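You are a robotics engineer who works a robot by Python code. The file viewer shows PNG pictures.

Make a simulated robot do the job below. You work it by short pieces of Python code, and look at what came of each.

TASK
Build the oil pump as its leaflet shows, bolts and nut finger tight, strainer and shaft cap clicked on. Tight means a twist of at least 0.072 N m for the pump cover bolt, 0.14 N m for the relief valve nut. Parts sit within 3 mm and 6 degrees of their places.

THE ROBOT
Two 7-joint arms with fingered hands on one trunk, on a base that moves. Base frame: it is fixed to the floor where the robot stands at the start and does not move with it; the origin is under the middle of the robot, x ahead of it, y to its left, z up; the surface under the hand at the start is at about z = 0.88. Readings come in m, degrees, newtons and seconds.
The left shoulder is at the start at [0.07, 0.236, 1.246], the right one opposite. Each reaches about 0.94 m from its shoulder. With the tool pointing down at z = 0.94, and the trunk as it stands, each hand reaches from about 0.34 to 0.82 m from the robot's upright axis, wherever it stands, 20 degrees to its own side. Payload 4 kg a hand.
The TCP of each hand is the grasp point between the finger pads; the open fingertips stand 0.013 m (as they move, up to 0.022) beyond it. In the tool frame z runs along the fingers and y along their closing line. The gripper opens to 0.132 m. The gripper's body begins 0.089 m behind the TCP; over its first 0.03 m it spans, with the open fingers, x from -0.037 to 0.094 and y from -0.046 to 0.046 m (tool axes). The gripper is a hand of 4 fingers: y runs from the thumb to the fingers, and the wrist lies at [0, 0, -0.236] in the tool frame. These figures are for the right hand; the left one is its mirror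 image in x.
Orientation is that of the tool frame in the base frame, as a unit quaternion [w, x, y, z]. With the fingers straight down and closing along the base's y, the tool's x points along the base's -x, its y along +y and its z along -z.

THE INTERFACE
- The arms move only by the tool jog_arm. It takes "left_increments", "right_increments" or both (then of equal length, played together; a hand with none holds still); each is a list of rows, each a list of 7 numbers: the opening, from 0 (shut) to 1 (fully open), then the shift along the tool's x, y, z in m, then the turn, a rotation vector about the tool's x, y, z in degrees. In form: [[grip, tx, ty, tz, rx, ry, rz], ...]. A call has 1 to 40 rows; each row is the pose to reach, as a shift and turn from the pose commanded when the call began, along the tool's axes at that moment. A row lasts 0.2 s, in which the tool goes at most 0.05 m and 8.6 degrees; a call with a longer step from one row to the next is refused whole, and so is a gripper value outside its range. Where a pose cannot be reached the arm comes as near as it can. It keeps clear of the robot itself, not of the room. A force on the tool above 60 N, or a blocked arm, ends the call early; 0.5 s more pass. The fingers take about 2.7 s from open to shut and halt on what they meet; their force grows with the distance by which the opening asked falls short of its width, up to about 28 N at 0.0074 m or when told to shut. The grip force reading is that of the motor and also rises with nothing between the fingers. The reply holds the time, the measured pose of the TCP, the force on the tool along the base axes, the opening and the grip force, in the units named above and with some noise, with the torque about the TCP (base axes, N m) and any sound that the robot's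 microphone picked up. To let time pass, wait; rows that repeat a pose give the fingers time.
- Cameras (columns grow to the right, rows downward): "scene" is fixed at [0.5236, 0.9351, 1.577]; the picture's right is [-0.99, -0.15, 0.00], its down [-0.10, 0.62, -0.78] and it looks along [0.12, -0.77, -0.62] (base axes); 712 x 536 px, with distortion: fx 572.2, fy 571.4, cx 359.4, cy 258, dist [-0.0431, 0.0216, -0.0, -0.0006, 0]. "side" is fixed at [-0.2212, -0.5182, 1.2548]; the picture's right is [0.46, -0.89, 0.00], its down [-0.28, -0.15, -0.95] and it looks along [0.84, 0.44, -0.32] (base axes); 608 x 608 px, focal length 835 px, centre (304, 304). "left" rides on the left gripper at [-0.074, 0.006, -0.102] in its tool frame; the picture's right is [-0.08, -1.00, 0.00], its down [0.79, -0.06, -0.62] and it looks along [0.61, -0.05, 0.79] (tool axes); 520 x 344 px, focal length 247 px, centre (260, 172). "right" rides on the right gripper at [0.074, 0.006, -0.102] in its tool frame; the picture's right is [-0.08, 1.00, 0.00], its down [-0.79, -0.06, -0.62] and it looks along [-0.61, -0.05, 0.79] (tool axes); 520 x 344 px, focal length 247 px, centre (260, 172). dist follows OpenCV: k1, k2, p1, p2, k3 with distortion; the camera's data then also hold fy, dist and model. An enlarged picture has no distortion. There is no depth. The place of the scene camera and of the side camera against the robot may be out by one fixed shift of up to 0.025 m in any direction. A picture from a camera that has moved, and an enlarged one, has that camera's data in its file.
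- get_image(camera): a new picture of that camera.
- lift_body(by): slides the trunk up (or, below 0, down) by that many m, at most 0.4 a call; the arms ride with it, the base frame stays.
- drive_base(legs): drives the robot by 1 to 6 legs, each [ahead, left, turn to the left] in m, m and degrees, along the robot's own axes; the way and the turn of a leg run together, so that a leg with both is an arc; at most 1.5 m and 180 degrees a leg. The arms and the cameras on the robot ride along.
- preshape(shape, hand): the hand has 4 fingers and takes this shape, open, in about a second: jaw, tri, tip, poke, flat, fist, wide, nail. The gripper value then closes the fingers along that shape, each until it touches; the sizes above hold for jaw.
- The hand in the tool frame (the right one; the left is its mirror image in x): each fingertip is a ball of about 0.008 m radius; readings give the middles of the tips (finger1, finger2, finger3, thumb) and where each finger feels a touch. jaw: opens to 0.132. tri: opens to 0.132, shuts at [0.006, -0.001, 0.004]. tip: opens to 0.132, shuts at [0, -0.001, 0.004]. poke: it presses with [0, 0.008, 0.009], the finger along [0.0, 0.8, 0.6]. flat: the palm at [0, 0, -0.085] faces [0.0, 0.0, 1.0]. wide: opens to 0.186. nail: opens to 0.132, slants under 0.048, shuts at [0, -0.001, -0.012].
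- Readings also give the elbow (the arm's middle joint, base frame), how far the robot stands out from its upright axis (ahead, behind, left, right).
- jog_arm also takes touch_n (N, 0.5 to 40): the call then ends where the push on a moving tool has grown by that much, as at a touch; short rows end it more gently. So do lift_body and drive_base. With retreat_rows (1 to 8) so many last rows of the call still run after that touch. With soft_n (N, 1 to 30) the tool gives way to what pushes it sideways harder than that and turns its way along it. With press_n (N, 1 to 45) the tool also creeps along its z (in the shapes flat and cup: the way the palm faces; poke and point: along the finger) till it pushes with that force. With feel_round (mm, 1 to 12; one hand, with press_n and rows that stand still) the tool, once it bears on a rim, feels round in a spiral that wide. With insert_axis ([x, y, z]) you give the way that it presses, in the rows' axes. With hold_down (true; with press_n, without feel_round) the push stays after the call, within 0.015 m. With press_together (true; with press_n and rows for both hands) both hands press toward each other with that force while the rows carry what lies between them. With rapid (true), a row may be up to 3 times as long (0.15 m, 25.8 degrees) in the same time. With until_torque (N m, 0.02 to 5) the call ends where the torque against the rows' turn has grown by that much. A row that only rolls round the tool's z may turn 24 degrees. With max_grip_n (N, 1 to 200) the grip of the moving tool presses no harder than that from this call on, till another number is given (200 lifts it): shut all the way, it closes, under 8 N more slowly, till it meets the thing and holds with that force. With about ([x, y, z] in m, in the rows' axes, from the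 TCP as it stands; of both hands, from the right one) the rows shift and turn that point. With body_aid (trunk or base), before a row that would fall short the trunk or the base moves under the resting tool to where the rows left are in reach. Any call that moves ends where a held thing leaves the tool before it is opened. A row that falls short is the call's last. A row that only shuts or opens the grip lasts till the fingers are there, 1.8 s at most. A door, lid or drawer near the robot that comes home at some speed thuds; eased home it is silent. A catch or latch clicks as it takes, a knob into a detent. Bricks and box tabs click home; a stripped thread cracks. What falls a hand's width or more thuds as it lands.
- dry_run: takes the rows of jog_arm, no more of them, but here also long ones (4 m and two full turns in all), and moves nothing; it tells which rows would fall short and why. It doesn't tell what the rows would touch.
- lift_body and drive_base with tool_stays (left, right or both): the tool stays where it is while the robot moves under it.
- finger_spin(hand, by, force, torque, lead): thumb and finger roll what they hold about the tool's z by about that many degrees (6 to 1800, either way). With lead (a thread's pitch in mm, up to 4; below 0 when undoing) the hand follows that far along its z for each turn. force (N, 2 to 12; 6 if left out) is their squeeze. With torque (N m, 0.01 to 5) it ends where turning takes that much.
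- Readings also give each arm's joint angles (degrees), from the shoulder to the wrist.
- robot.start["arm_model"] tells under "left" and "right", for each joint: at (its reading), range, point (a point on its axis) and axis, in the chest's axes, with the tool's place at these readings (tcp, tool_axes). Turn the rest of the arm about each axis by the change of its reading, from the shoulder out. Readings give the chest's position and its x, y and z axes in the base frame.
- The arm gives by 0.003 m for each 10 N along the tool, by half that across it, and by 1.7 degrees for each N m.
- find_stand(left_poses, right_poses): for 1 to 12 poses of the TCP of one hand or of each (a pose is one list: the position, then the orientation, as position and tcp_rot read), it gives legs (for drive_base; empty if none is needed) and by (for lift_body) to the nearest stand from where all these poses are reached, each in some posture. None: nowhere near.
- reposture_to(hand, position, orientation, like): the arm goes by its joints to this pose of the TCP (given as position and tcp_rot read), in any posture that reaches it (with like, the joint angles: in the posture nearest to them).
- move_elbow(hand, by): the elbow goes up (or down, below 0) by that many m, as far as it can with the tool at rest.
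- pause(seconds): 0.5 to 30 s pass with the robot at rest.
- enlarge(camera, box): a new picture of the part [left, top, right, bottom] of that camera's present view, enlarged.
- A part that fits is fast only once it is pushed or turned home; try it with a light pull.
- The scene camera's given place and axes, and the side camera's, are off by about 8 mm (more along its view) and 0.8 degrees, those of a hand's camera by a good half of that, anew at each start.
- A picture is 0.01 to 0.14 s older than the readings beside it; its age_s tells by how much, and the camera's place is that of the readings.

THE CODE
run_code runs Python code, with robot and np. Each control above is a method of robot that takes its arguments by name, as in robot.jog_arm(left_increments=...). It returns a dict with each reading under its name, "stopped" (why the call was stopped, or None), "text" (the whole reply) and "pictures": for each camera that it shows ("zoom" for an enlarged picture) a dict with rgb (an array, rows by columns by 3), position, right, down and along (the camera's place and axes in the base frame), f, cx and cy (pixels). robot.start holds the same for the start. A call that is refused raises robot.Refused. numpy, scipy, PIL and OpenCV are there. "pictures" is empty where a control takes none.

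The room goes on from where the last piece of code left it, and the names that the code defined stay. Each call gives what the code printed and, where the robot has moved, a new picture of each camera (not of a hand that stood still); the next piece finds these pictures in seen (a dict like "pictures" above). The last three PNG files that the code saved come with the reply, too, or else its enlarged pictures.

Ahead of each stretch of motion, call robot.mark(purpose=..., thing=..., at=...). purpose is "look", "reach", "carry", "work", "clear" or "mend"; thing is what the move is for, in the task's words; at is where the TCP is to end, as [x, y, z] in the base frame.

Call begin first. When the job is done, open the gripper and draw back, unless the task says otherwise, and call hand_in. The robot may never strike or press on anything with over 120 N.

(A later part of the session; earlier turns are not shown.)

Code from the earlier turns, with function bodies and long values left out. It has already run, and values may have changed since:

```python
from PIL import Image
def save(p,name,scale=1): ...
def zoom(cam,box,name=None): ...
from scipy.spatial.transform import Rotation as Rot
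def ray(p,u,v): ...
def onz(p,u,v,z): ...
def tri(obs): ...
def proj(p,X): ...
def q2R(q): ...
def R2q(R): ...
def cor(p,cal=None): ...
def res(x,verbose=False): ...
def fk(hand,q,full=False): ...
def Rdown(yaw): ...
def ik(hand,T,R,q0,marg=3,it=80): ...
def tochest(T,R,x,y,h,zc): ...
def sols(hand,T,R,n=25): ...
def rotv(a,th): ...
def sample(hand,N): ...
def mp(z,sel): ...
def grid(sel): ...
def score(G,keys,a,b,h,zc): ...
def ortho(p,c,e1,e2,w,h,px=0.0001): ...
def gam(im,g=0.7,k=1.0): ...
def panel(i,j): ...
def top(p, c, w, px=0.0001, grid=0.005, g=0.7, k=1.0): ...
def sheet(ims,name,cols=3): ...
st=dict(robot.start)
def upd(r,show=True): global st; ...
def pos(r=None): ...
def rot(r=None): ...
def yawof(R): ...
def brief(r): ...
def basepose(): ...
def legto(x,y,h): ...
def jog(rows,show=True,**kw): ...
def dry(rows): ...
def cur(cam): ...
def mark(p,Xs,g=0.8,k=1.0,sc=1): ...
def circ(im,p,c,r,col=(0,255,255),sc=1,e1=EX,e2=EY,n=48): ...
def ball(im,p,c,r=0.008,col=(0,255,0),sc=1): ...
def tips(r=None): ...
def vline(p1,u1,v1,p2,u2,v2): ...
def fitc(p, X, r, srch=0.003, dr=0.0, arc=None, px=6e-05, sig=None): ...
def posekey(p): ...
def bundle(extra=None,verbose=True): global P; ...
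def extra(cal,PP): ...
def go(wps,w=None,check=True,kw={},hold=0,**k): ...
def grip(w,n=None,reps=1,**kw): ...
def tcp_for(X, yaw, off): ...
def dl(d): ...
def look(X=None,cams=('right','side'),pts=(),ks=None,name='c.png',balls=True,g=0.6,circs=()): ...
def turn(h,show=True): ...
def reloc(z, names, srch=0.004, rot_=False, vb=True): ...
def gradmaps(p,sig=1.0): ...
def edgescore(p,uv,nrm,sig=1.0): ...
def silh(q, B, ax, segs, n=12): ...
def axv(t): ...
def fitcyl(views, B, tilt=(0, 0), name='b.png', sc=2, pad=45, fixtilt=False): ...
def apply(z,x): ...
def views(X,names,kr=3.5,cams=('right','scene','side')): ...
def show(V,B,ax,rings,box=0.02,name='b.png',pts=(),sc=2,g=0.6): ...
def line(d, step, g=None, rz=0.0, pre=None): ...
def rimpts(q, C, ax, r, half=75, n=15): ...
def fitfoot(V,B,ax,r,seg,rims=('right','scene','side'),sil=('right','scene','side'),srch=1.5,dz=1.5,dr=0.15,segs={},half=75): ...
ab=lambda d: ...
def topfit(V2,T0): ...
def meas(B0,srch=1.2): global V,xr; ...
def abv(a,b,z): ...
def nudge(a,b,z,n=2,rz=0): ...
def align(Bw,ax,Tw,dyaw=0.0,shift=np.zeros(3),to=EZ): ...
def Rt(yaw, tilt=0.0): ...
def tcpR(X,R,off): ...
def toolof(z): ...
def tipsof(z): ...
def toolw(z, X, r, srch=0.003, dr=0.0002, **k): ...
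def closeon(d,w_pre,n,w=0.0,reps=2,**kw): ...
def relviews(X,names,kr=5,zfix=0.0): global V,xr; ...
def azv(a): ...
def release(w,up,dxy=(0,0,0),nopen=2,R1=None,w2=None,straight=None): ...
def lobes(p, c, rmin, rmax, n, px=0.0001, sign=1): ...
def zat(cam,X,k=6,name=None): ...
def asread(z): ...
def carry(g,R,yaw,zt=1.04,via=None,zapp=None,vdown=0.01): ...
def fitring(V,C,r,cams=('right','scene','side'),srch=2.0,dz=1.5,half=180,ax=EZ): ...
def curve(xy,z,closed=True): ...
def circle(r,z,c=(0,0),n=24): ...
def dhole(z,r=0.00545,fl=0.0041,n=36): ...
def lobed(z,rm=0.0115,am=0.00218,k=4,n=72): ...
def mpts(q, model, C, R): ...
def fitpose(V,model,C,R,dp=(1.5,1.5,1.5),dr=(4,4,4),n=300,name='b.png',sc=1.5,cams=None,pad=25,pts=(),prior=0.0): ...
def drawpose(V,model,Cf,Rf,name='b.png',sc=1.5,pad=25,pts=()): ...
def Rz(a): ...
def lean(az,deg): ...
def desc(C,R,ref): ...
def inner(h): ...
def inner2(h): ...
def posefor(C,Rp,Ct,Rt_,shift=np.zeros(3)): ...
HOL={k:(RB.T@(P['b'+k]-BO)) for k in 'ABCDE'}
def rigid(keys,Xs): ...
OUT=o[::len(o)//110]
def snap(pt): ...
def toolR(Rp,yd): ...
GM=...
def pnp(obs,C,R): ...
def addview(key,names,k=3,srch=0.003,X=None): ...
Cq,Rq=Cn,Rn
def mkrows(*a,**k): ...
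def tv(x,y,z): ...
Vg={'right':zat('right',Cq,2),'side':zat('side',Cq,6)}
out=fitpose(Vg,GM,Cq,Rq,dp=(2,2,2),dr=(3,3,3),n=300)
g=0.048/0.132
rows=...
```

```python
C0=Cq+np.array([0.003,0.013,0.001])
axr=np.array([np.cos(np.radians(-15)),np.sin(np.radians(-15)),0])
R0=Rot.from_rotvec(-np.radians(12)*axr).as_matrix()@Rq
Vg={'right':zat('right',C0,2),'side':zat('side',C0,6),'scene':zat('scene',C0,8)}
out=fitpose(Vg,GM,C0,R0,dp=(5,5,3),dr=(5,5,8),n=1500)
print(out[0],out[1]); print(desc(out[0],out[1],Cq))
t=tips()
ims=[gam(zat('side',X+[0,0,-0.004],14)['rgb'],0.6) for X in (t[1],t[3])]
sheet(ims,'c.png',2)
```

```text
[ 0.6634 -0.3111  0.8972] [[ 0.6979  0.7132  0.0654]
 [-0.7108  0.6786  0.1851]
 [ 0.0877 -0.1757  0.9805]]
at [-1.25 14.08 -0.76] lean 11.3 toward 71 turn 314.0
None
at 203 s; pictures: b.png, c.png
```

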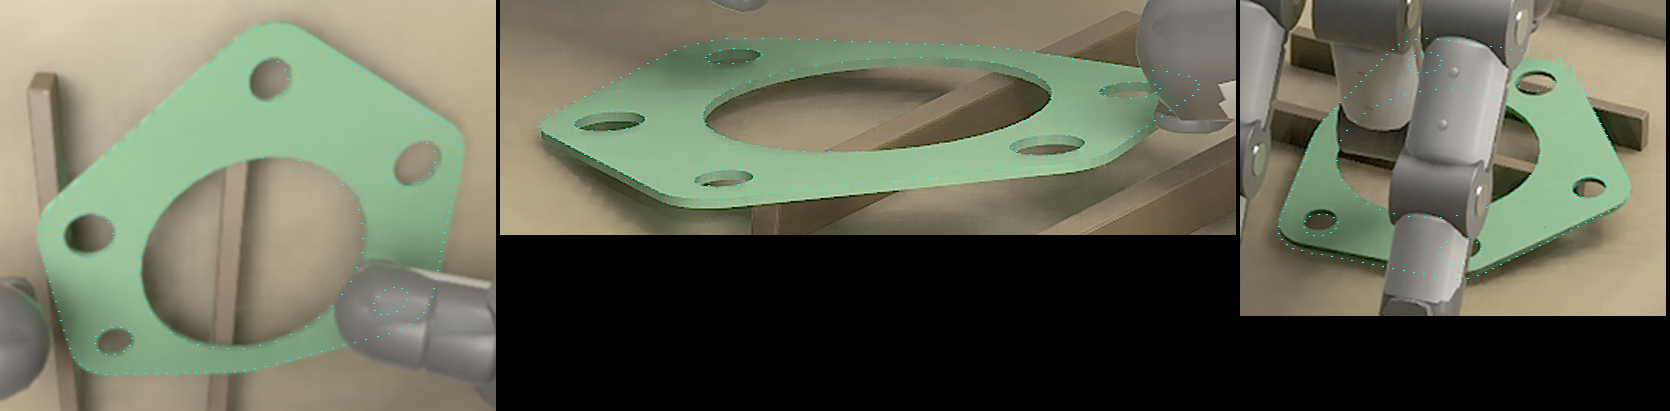

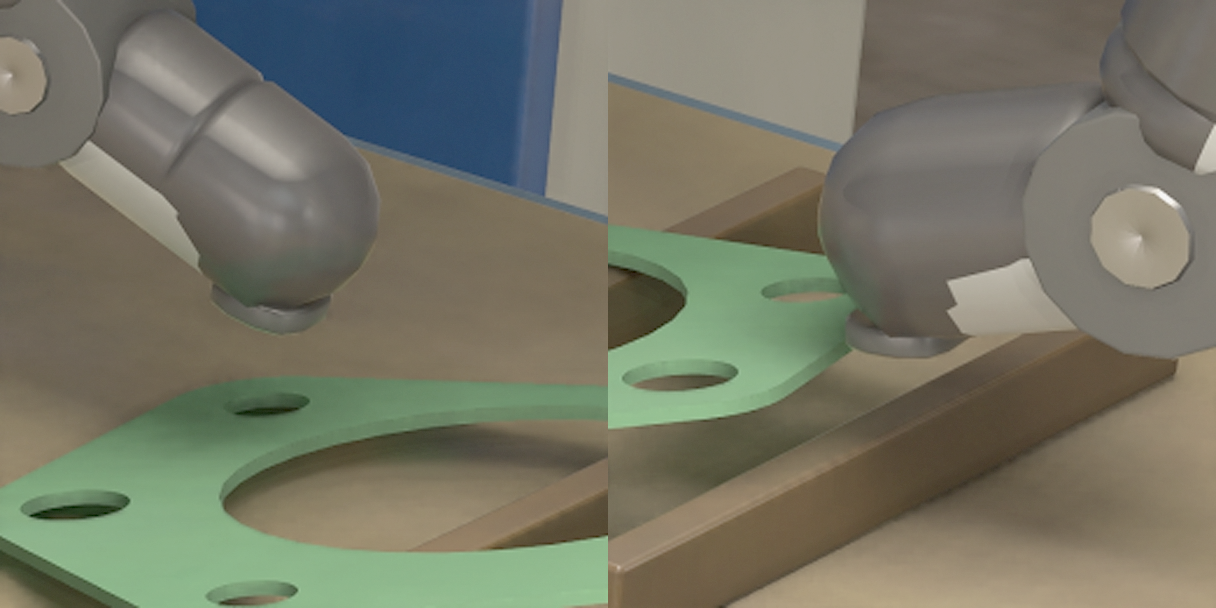

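```python
Cq,Rq=out[0],out[1]
O=np.array(OUT)[:,:2]
u=azv(-40.5)[:2]; v=azv(49.5)[:2]
for s in (14,16,18,20,22,24,26):
    # crossing of outline with line u.p=s
    f=O@u-s*1e-3; xs=[]
    for i in range(len(O)):
        j=(i+1)%len(O)
        if f[i]*f[j]<0:
            p=O[i]+(O[j]-O[i])*f[i]/(f[i]-f[j]); d=O[j]-O[i]; xs.append((round(p@v*1e3,1),round(np.degrees(np.arctan2(d[1],d[0]))%180,1)))
    print(s,xs)
print({k:(round(np.array(h)[:2]@u,4),round(np.array(h)[:2]@v,4)) for k,h in HOL.items()})
print(max(O@u))
print(type(GM),len(GM))
```

```text
14 [(np.float64(-30.5), np.float64(159.8)), (np.float64(25.5), np.float64(111.9))]
16 [(np.float64(-29.7), np.float64(158.2)), (np.float64(24.5), np.float64(110.1))]
18 [(np.float64(-29.0), np.float64(158.5)), (np.float64(23.4), np.float64(113.7))]
20 [(np.float64(-28.4), np.float64(159.1)), (np.float64(22.3), np.float64(107.2))]
22 [(np.float64(-27.6), np.float64(159.4)), (np.float64(21.1), np.float64(110.3))]
24 [(np.float64(-26.9), np.float64(158.9)), (np.float64(20.1), np.float64(112.9))]
26 [(np.float64(-26.2), np.float64(157.7)), (np.float64(18.9), np.float64(109.6))]
{'A': (np.float64(-0.0208), np.float64(0.0244)), 'B': (np.float64(0.0316), np.float64(0.006)), 'C': (np.float64(0.0258), np.float64(-0.0175)), 'D': (np.float64(-0.0105), np.float64(-0.0302)), 'E': (np.float64(-0.0301), np.float64(-0.0048))}
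0.039774647269797
<class 'list'> 7
at 203 s; pictures: none, as the robot has not moved
```

```python
def cross_out(uang,s):
    u=azv(uang)[:2]; v=azv(uang+90)[:2]; f=O@u-s; xs=[]
    for i in range(len(O)):
        j=(i+1)%len(O)
        if f[i]*f[j]<0:
            p=O[i]+(O[j]-O[i])*f[i]/(f[i]-f[j]); xs.append(p@v)
    return sorted(xs)
xs=cross_out(-45,0.023); print(xs)
GP=azv(-45)*0.023+azv(45)*np.mean(xs)   # pinch centre in part frame (top plane)
GY=azv(225)  # fingers on the CD side
def gpose(C,R,dz):
    y=R@GY; z=-R[:,2]
    return C+R@GP+R[:,2]*dz, np.c_[np.cross(y,z),y,z]
pg,Rg=gpose(Cq,Rq,0.006)
print(pg,yawof(Rg))
p=pos()
robot.mark(purpose="mend",thing="gasket",at=list(map(float,pg)))
r=go([p+[0,-0.002,0.045],np.array([pg[0],pg[1],0.957]),pg+Rq[:,2]*0.02,pg],w=0.048,R1=Rg,rspan=(0.18,0.8),gspan=(0.1,0.5),kw=dict(max_grip_n=5))
print(st['right_fingertips'])
r=look(pg,cams=('right','scene','side'),ks={'right':2,'side':6,'scene':10},name='c.png')
```

```text
[np.float64(-0.02632246705677698), np.float64(0.021597648609958053)]
[ 0.6612 -0.3325  0.9076] 88.69364279626217
t 207.2 p [ 0.6613 -0.333   0.905 ] yaw 88.7 tilt [ -3.48 -10.61] F [-0.4, 0.2, -0.4] w 0.0487 gf 0.1 | stop: None
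    ["right joints allow a turn about the tool's z of: [280.0, -160.0]"]
[[0.0229, 0.1012, -0.0106], [0.0, 0.0326, -0.0108], [-0.0229, 0.1016, -0.0113], [0.0001, -0.0342, -0.0121]]
at 207 s; pictures: scene, right, side
```

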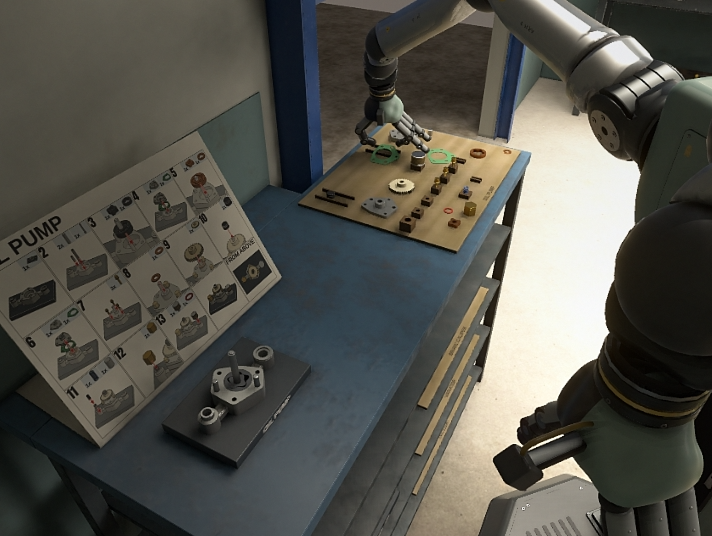

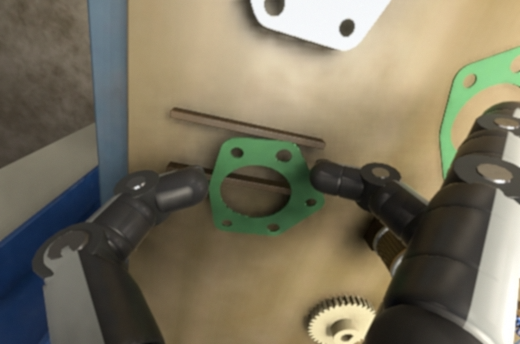

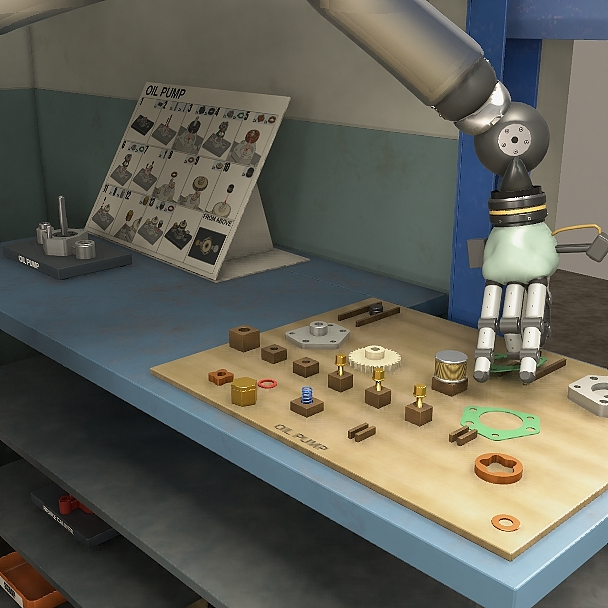

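```python
zr=zat('right',pg+[0,0.01,0],2.2); zs=zat('scene',pg,12); zd=zat('side',pg,8)
t=tips()
def ov(z,sc=1):
    pts=[Cq+Rq@np.r_[o,0] for o in O]
    return mark(z,pts,0.6,1.0,sc)
ims=[np.array(ov(zr,1.4)),gam(zs['rgb'],0.6),gam(zd['rgb'],0.6)]
sheet(ims,'c.png',2)
print([(Rq.T@(x-Cq)*1e3).round(1) for x in t])
```

```text
[array([ -40.7, -105.5,   13.5]), array([ -8.4, -40.8,  14.1]), array([-73.4, -73.4,  14.2]), array([39. ,  6.3, 15.7])]
at 207 s; pictures: c.png
```

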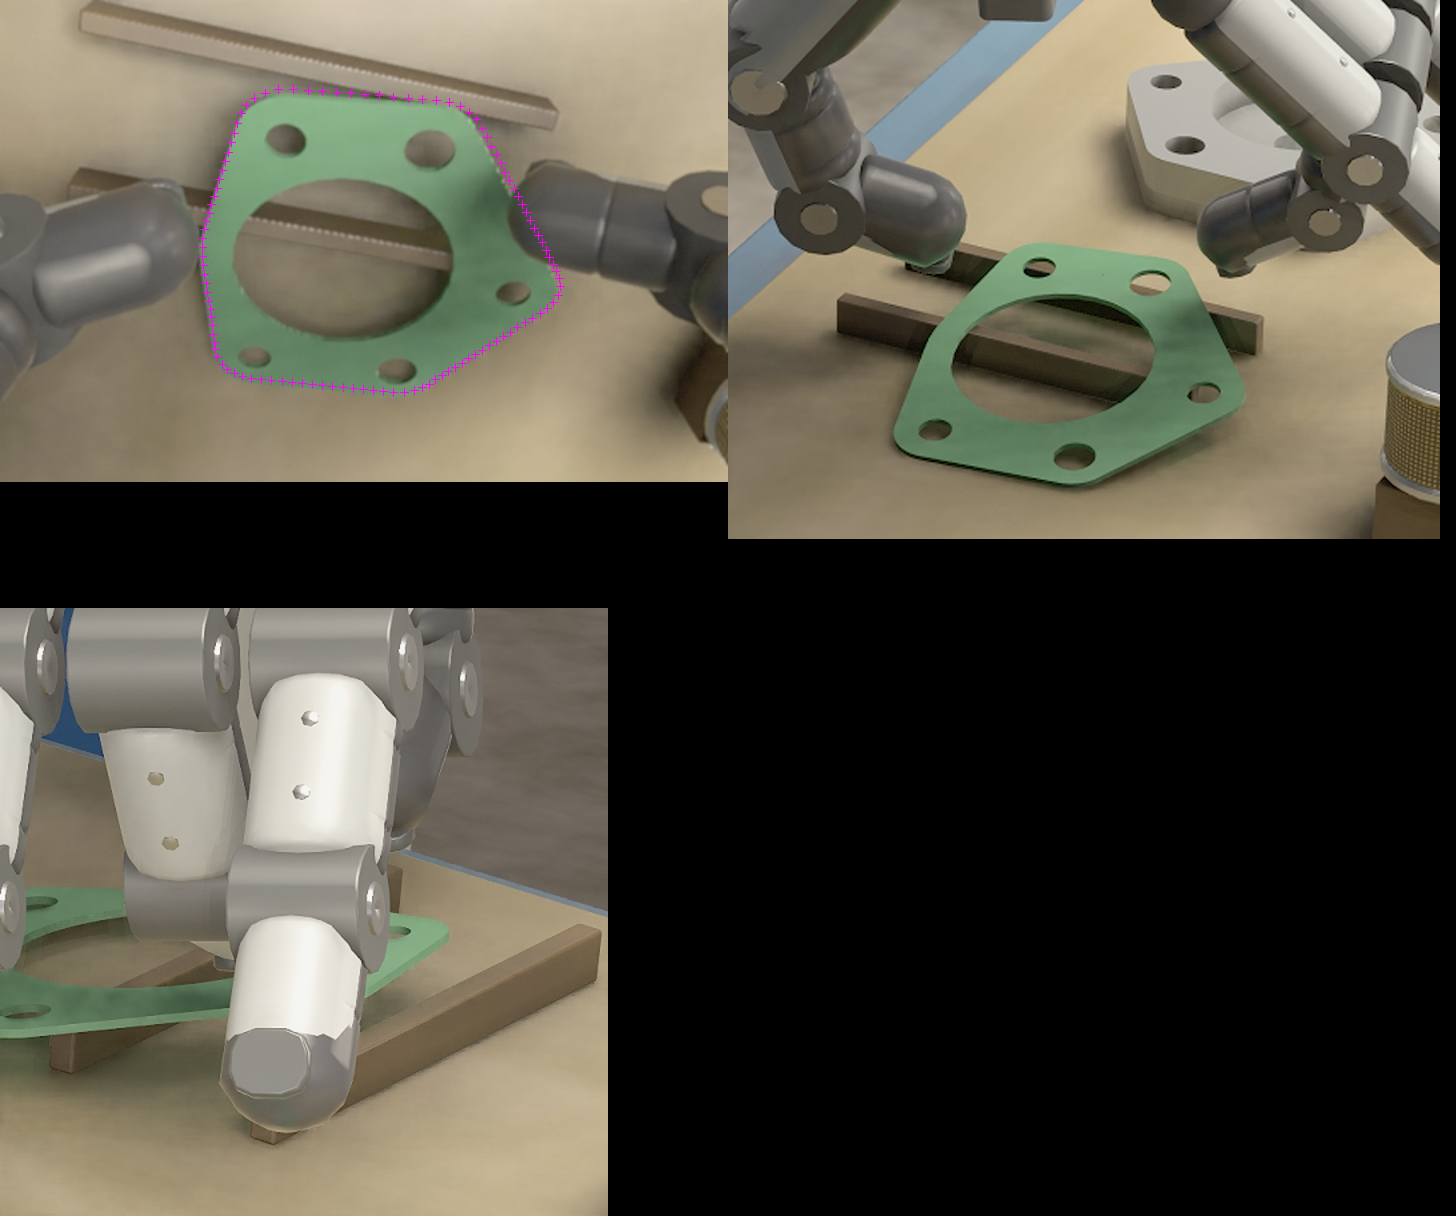

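```python
robot.mark(purpose="reach",thing="gasket",at=list(map(float,pos()+tv(0,0,7.5))))
r=jog(line(tv(0.5,0.3,7.5),0.0025),touch_n=2)
t=tips();print([(Rq.T@(x-Cq)*1e3).round(1) for x in t])
zr=zat('right',pg+[0,0.01,0],2.2); zs=zat('scene',pg,12); zd=zat('side',pg,8)
ims=[np.array(ov(zr,1.4)),gam(zs['rgb'],0.6),gam(zd['rgb'],0.6)]
sheet(ims,'c.png',2)
```

```text
t 208.5 p [ 0.6571 -0.3348  0.8995] yaw 88.7 tilt [ -3.48 -10.61] F [-0.2, -0.7, -0.8] w 0.0487 gf 0.2 | stop: None
    ["right joints allow a turn about the tool's z of: [280.0, -160.0]"]
[array([ -42.8, -108.8,    7.5]), array([-10.5, -44.1,   8.1]), array([-75.5, -76.6,   8.2]), array([36.8,  3.1,  9.7])]
at 209 s; pictures: scene, right, side, c.png
```

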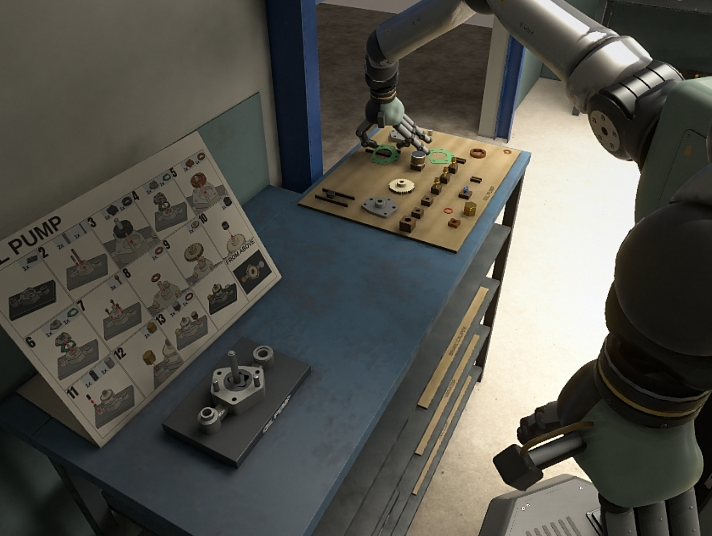

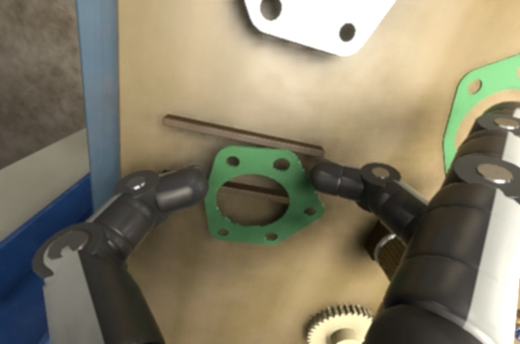

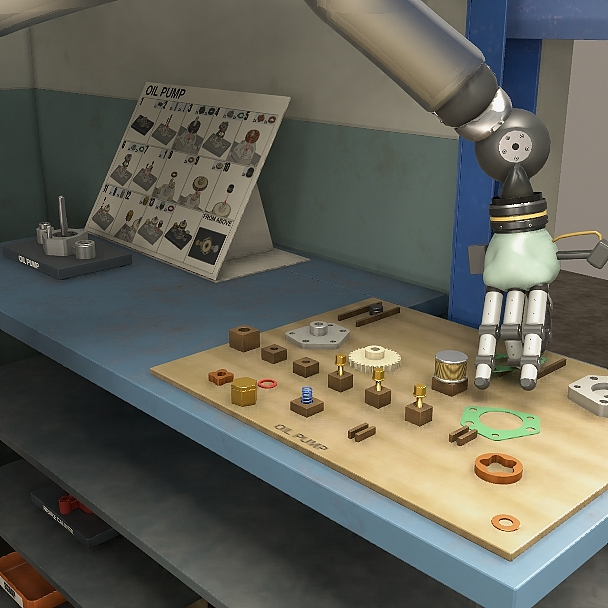

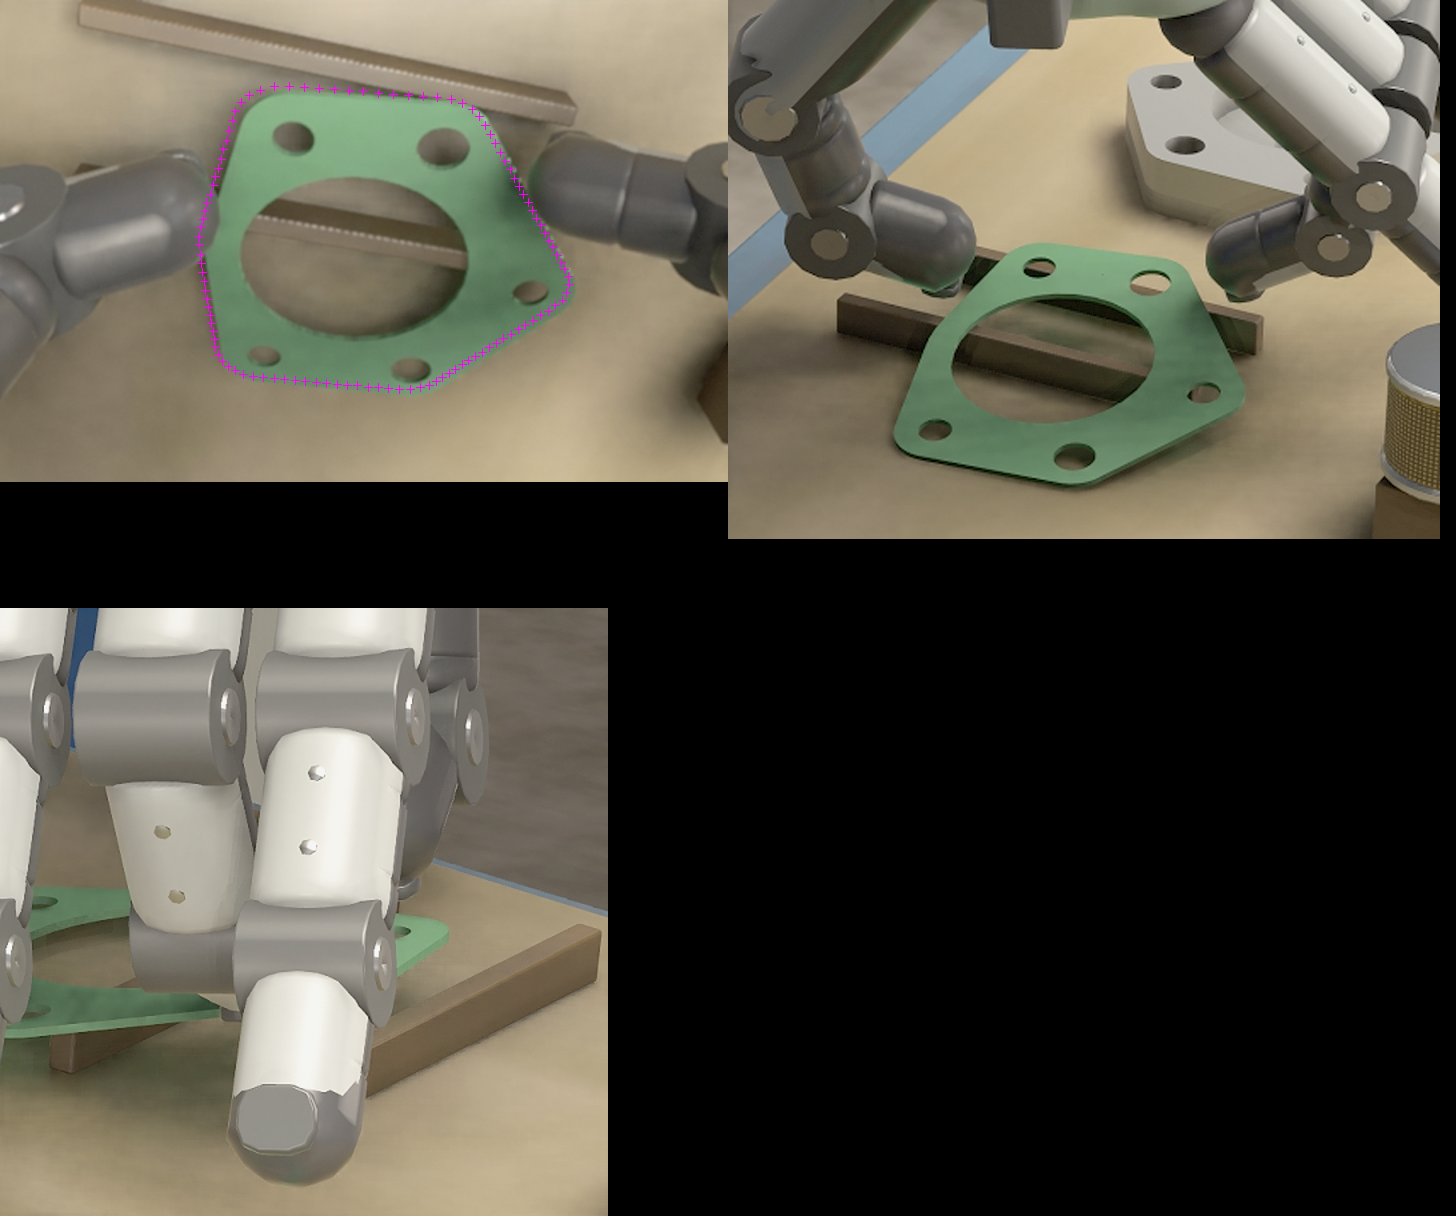

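```python
def regcam(z,model,C,R,dp=(2.5,2.5,2.5),cam='scene',n=400):
    o=fitpose({cam:z},model,C,R,dp=dp,dr=(0.3,0.3,0.3),n=n,name='x.png')
    return o[0],o[1]
Cs,Rs=regcam(zs,GM,Cq,Rq); Cr,Rr=regcam(zr,GM,Cq,Rq,cam='right'); Cd,Rd=regcam(zd,GM,Cq,Rq,cam='side')
for c in (Cs,Cr,Cd): print(((c-Cq)*1e3).round(1))
def inplate(z,u,v,C,R,h):
    p=cor(z) if 'cal' not in z else z
    return p
print(zs.keys())
# overlay nominal targets: edge points on top plane, and 3 mm below
ims=[]
for z,C,R,sc in ((zs,Cs,Rs,2),(zd,Cd,Rd,2)):
    pts=[]
    for v_ in (xs[0]-0.008,xs[0],xs[1],xs[1]+0.008):
        for h in (0,-0.003):
            pts.append(C+R@(azv(-45)*0.0235+azv(45)*v_+[0,0,h]))
    ims.append(np.array(mark(z,pts,0.6,1.0,sc)))
Image.fromarray(np.vstack([ims[0][350:750,200:1300],ims[1][500:950,100:1200]])).save('c.png')
```

```text
[-0.2  0.7  0.3]
[-1.   1.3  0.6]
[ 0.6  0.1 -0.3]
dict_keys(['position', 'right', 'down', 'along', 'f', 'cx', 'cy', 'age_s', 'rgb', 'cam', 'st', '_g2.5', '_g1.0'])
at 209 s; pictures: x.png, c.png
```

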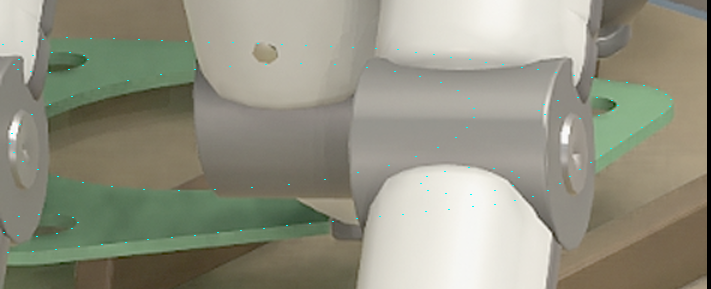

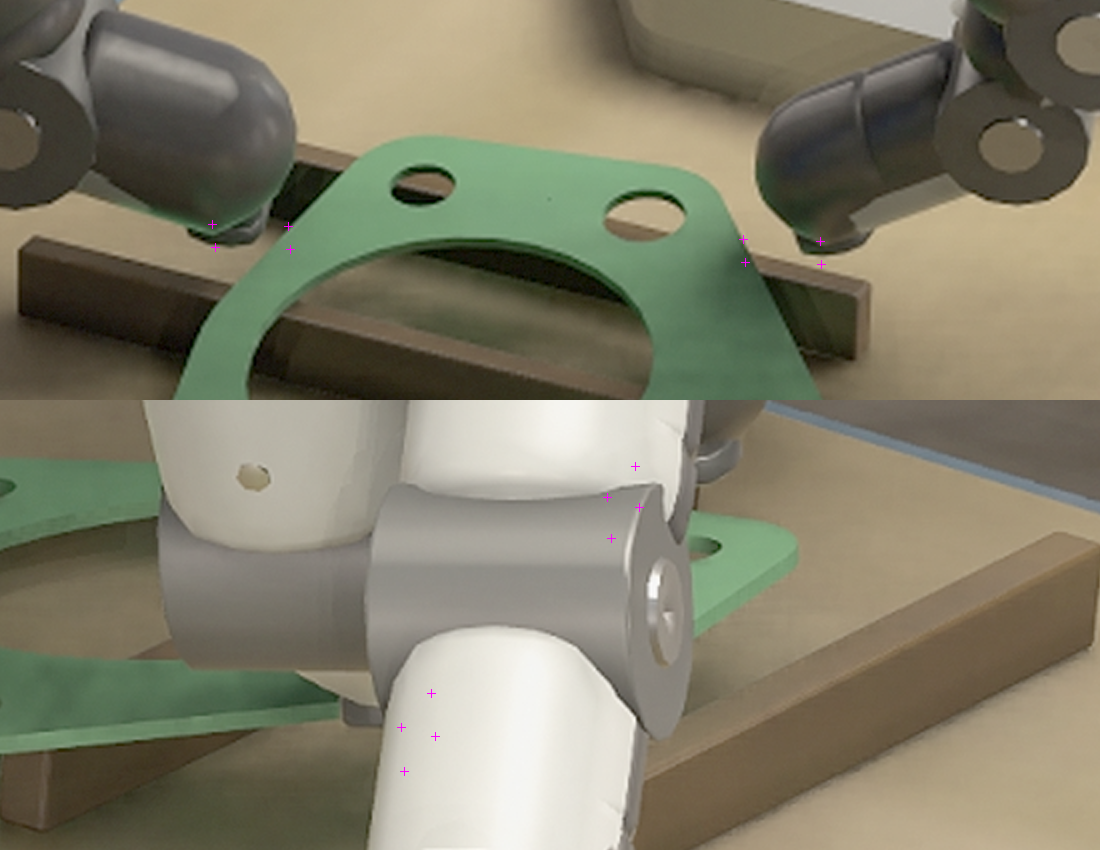

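```python
r=jog(line(tv(-0.5,-0.8,3.5),0.0015),touch_n=1.5)
r=grip(0.030,5,reps=3)
print(st['right_fingertips'],st.get('right_touch'))
zr=zat('right',pg+[0,0.01,0],2.2); zs=zat('scene',pg,12); zd=zat('side',pg,8)
ims=[gam(zr['rgb'],0.6),gam(zs['rgb'],0.6),gam(zd['rgb'],0.6)]
sheet(ims,'c.png',2)
```

```text
t 209.5 p [ 0.6602 -0.3361  0.8957] yaw 88.7 tilt [ -3.48 -10.61] F [-0.1, -0.7, -0.4] w 0.0487 gf 0.0 | stop: None
    ["right joints allow a turn about the tool's z of: [280.0, -160.0]"]
t 211.2 p [ 0.6602 -0.3362  0.8962] yaw 88.7 tilt [ -3.48 -10.61] F [-0.5, -0.7, 0.1] w 0.0339 gf 5.1 | stop: None
    ['left_mean force: [0.06, -0.05, 0.01]', 'right_mean force: [0.15, 0.08, 0.45]', 'right_touch: [-, [-0.0027, 0.0205, -0.0034], -, [-0.0012, -0.0218, -0.0038]]', "right joints allow a turn about the tool's z of: [280.0, -160.0]"]
[[0.0227, 0.0897, -0.0017], [-0.0002, 0.025, -0.011], [-0.0234, 0.0906, -0.0019], [0.0002, -0.0267, -0.0117]] [None, [-0.0027, 0.0205, -0.0034], None, [-0.0012, -0.0218, -0.0038]]
at 211 s; pictures: scene, right, side, c.png
```

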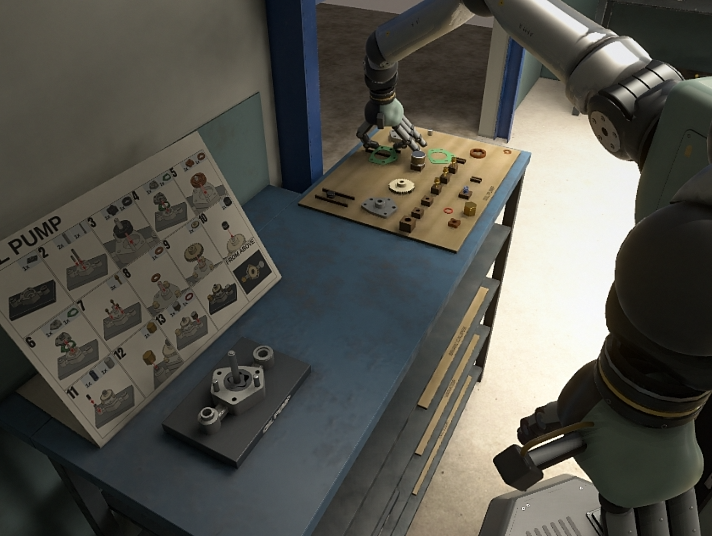

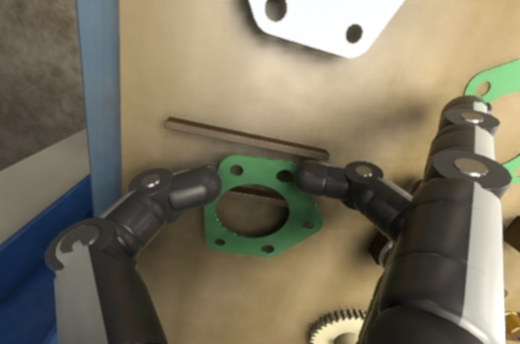

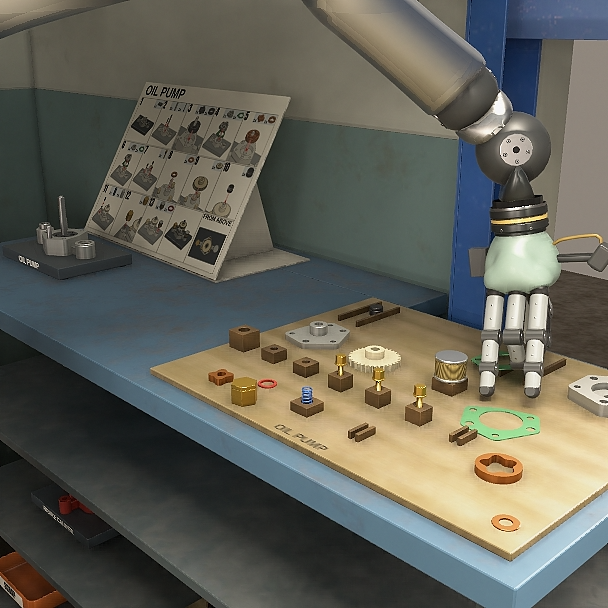

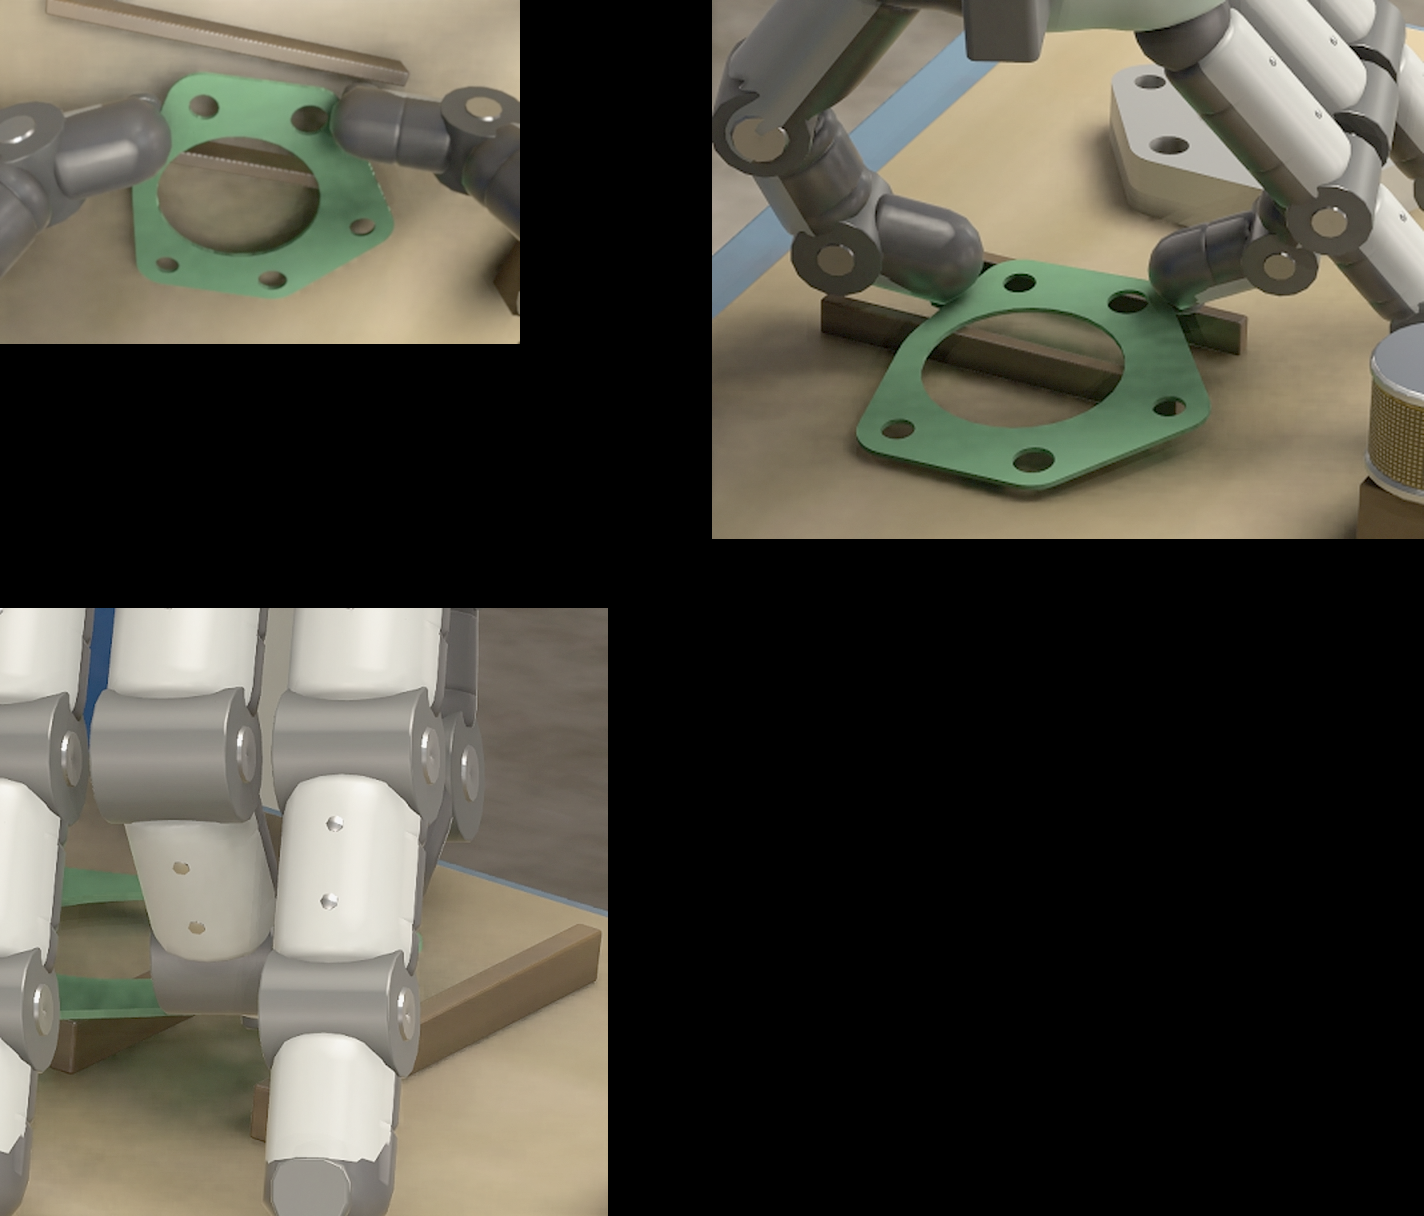

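```python
p=pos()
robot.mark(purpose="carry",thing="gasket",at=list(map(float,p+[0,0,0.03])))
r=go([p+[0,0,0.03]],R1=Rt(80),rspan=(0.3,1),acc=0.003,vmax=0.008)
print(st['right_fingertips'],st.get('right_touch'))
Rc_=rot(); C0=pos()+Rc_@np.array([-0.027,0.002,-0.003])
R0=Rz(314-9)
Vg={'right':zat('right',C0,2),'side':zat('side',C0,6),'scene':zat('scene',C0,10)}
out=fitpose(Vg,GM,C0,R0,dp=(5,5,4),dr=(8,8,8),n=1500,cams=('right','scene'))
print(out[0],desc(out[0],out[1],pos()))
```

```text
t 212.3 p [ 0.6597 -0.3353  0.8997] yaw 88.6 tilt [ -3.81 -10.77] F [0.6, 0.3, -0.2] w 0.0283 gf 0.1 | stop: stopped in row 4 (right hand): the held thing left the tool; the commanded pose is now the measured one
    ["right joints allow a turn about the tool's z of: [280.0, -160.0]", 'stopped in row 4 (right hand): the held thing left the tool; the commanded pose is now the measured one']
[[0.0233, 0.0999, -0.0098], [0.0001, 0.0227, -0.0111], [-0.0221, 0.0997, -0.0105], [0.0001, -0.0246, -0.0119]] None
at [-4.01 21.07  1.11] lean 8.0 toward -130 turn 306.1
[ 0.6626 -0.314   0.9008] None
at 212 s; pictures: scene, right, side, b.png
```

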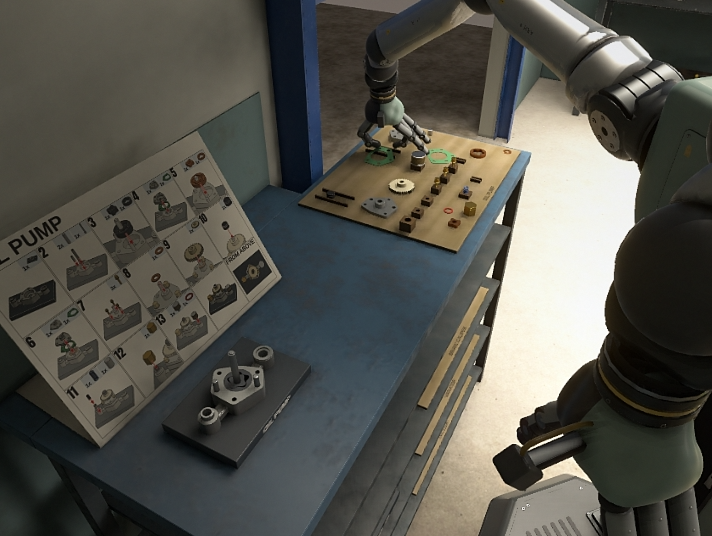

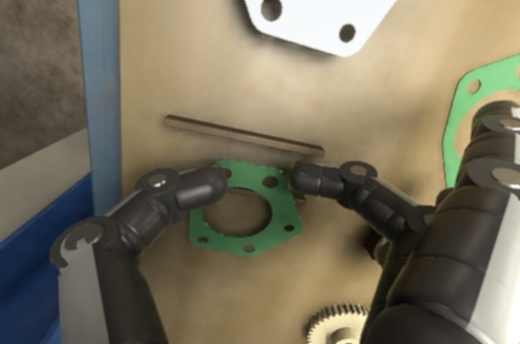

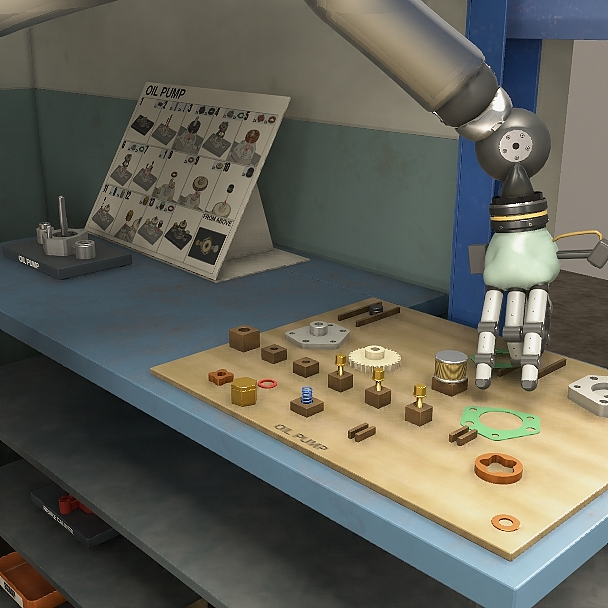

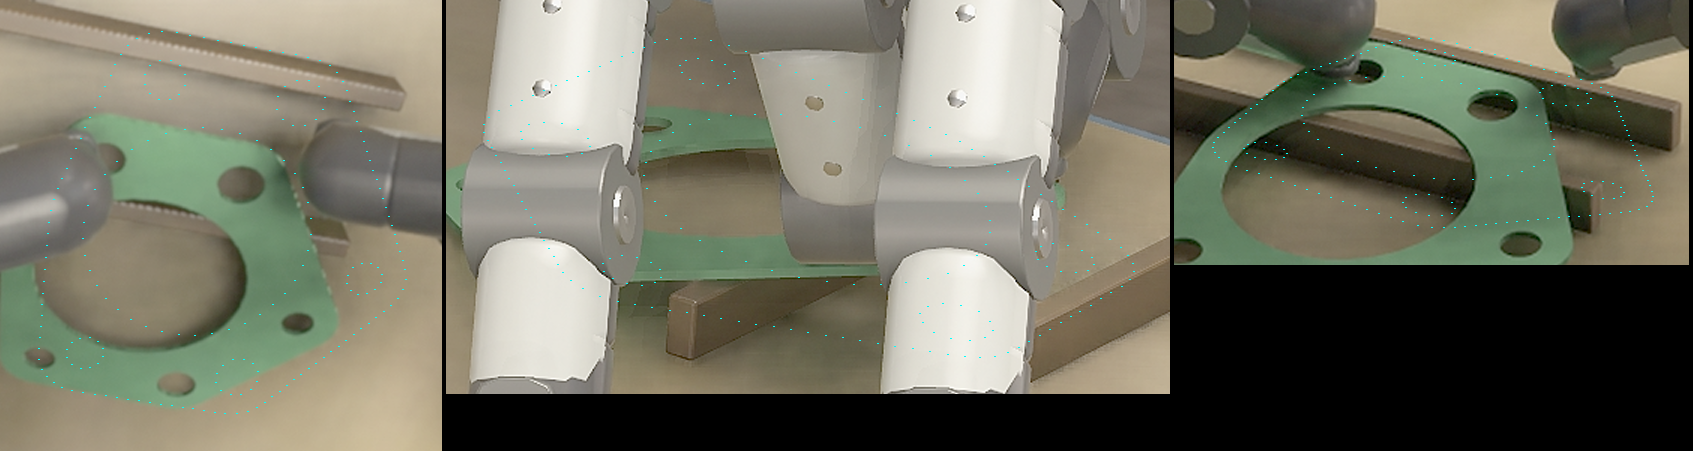

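```python
C0=np.array([0.670,-0.303,0.896])
R0=Rot.from_rotvec(-np.radians(9)*azv(-19)).as_matrix()@Rz(306)
Vg={'right':zat('right',C0,1.8),'side':zat('side',C0,6),'scene':zat('scene',C0,9)}
out=fitpose(Vg,GM,C0,R0,dp=(6,6,2),dr=(3,3,10),n=3000,cams=('right','scene'))
Cq,Rq=out[0],out[1]
print(out[0],desc(out[0],out[1],C0))
t=tips()
z1=zat('right',t[1]+[0,0,-0.004],5);z2=zat('right',t[3]+[0,0,-0.004],5)
z3=robot.enlarge(camera='scene',box=[480,390,600,480])['pictures']['zoom']
sheet([gam(z1['rgb'],0.5),gam(z2['rgb'],0.5),gam(z3['rgb'],0.45),gam(zat('scene',pos(),14)['rgb'],0.55)],'c.png',2)
```

```text
at [ 3.67  1.88 -0.09] lean 8.8 toward 71 turn 304.6
[ 0.6741 -0.3024  0.8959] None
at 212 s; pictures: b.png, c.png
```

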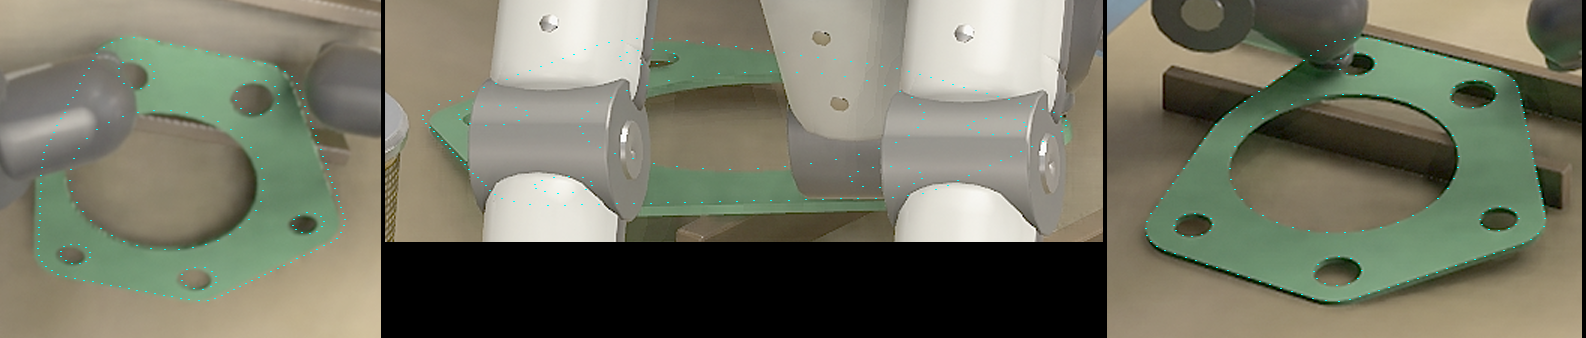

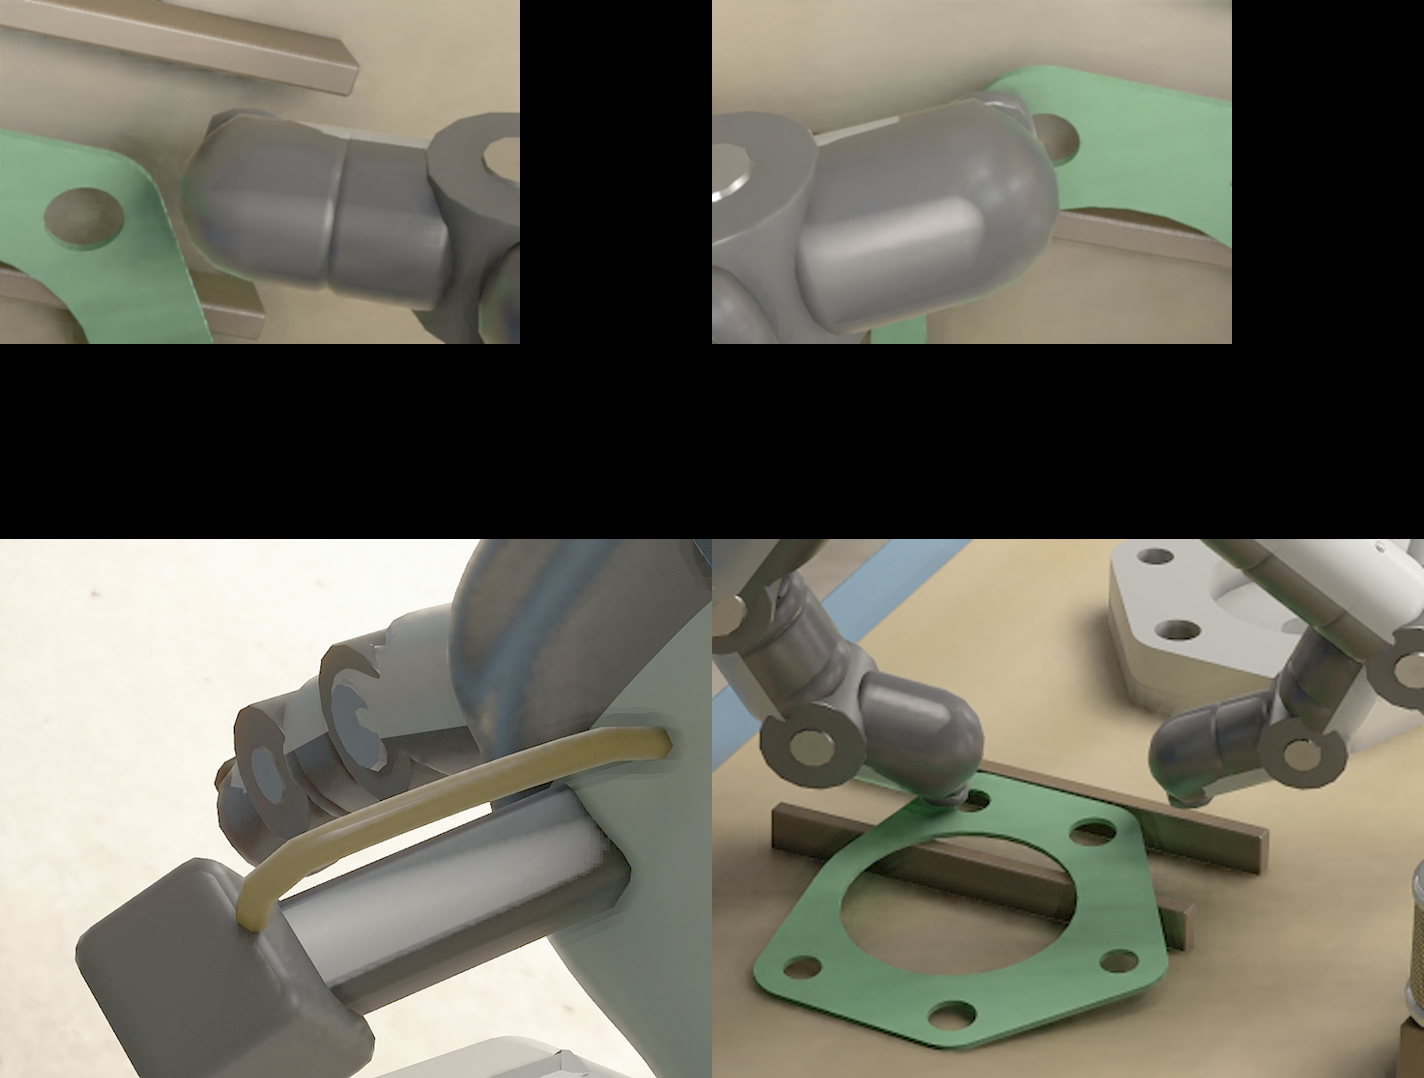

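```python
from matplotlib.path import Path
```

```text
Traceback (most recent call last):
  File "code109", line 2, in <module>
    from matplotlib.path import Path
ModuleNotFoundError: No module named 'matplotlib'
at 212 s; pictures: none, as the robot has not moved
```

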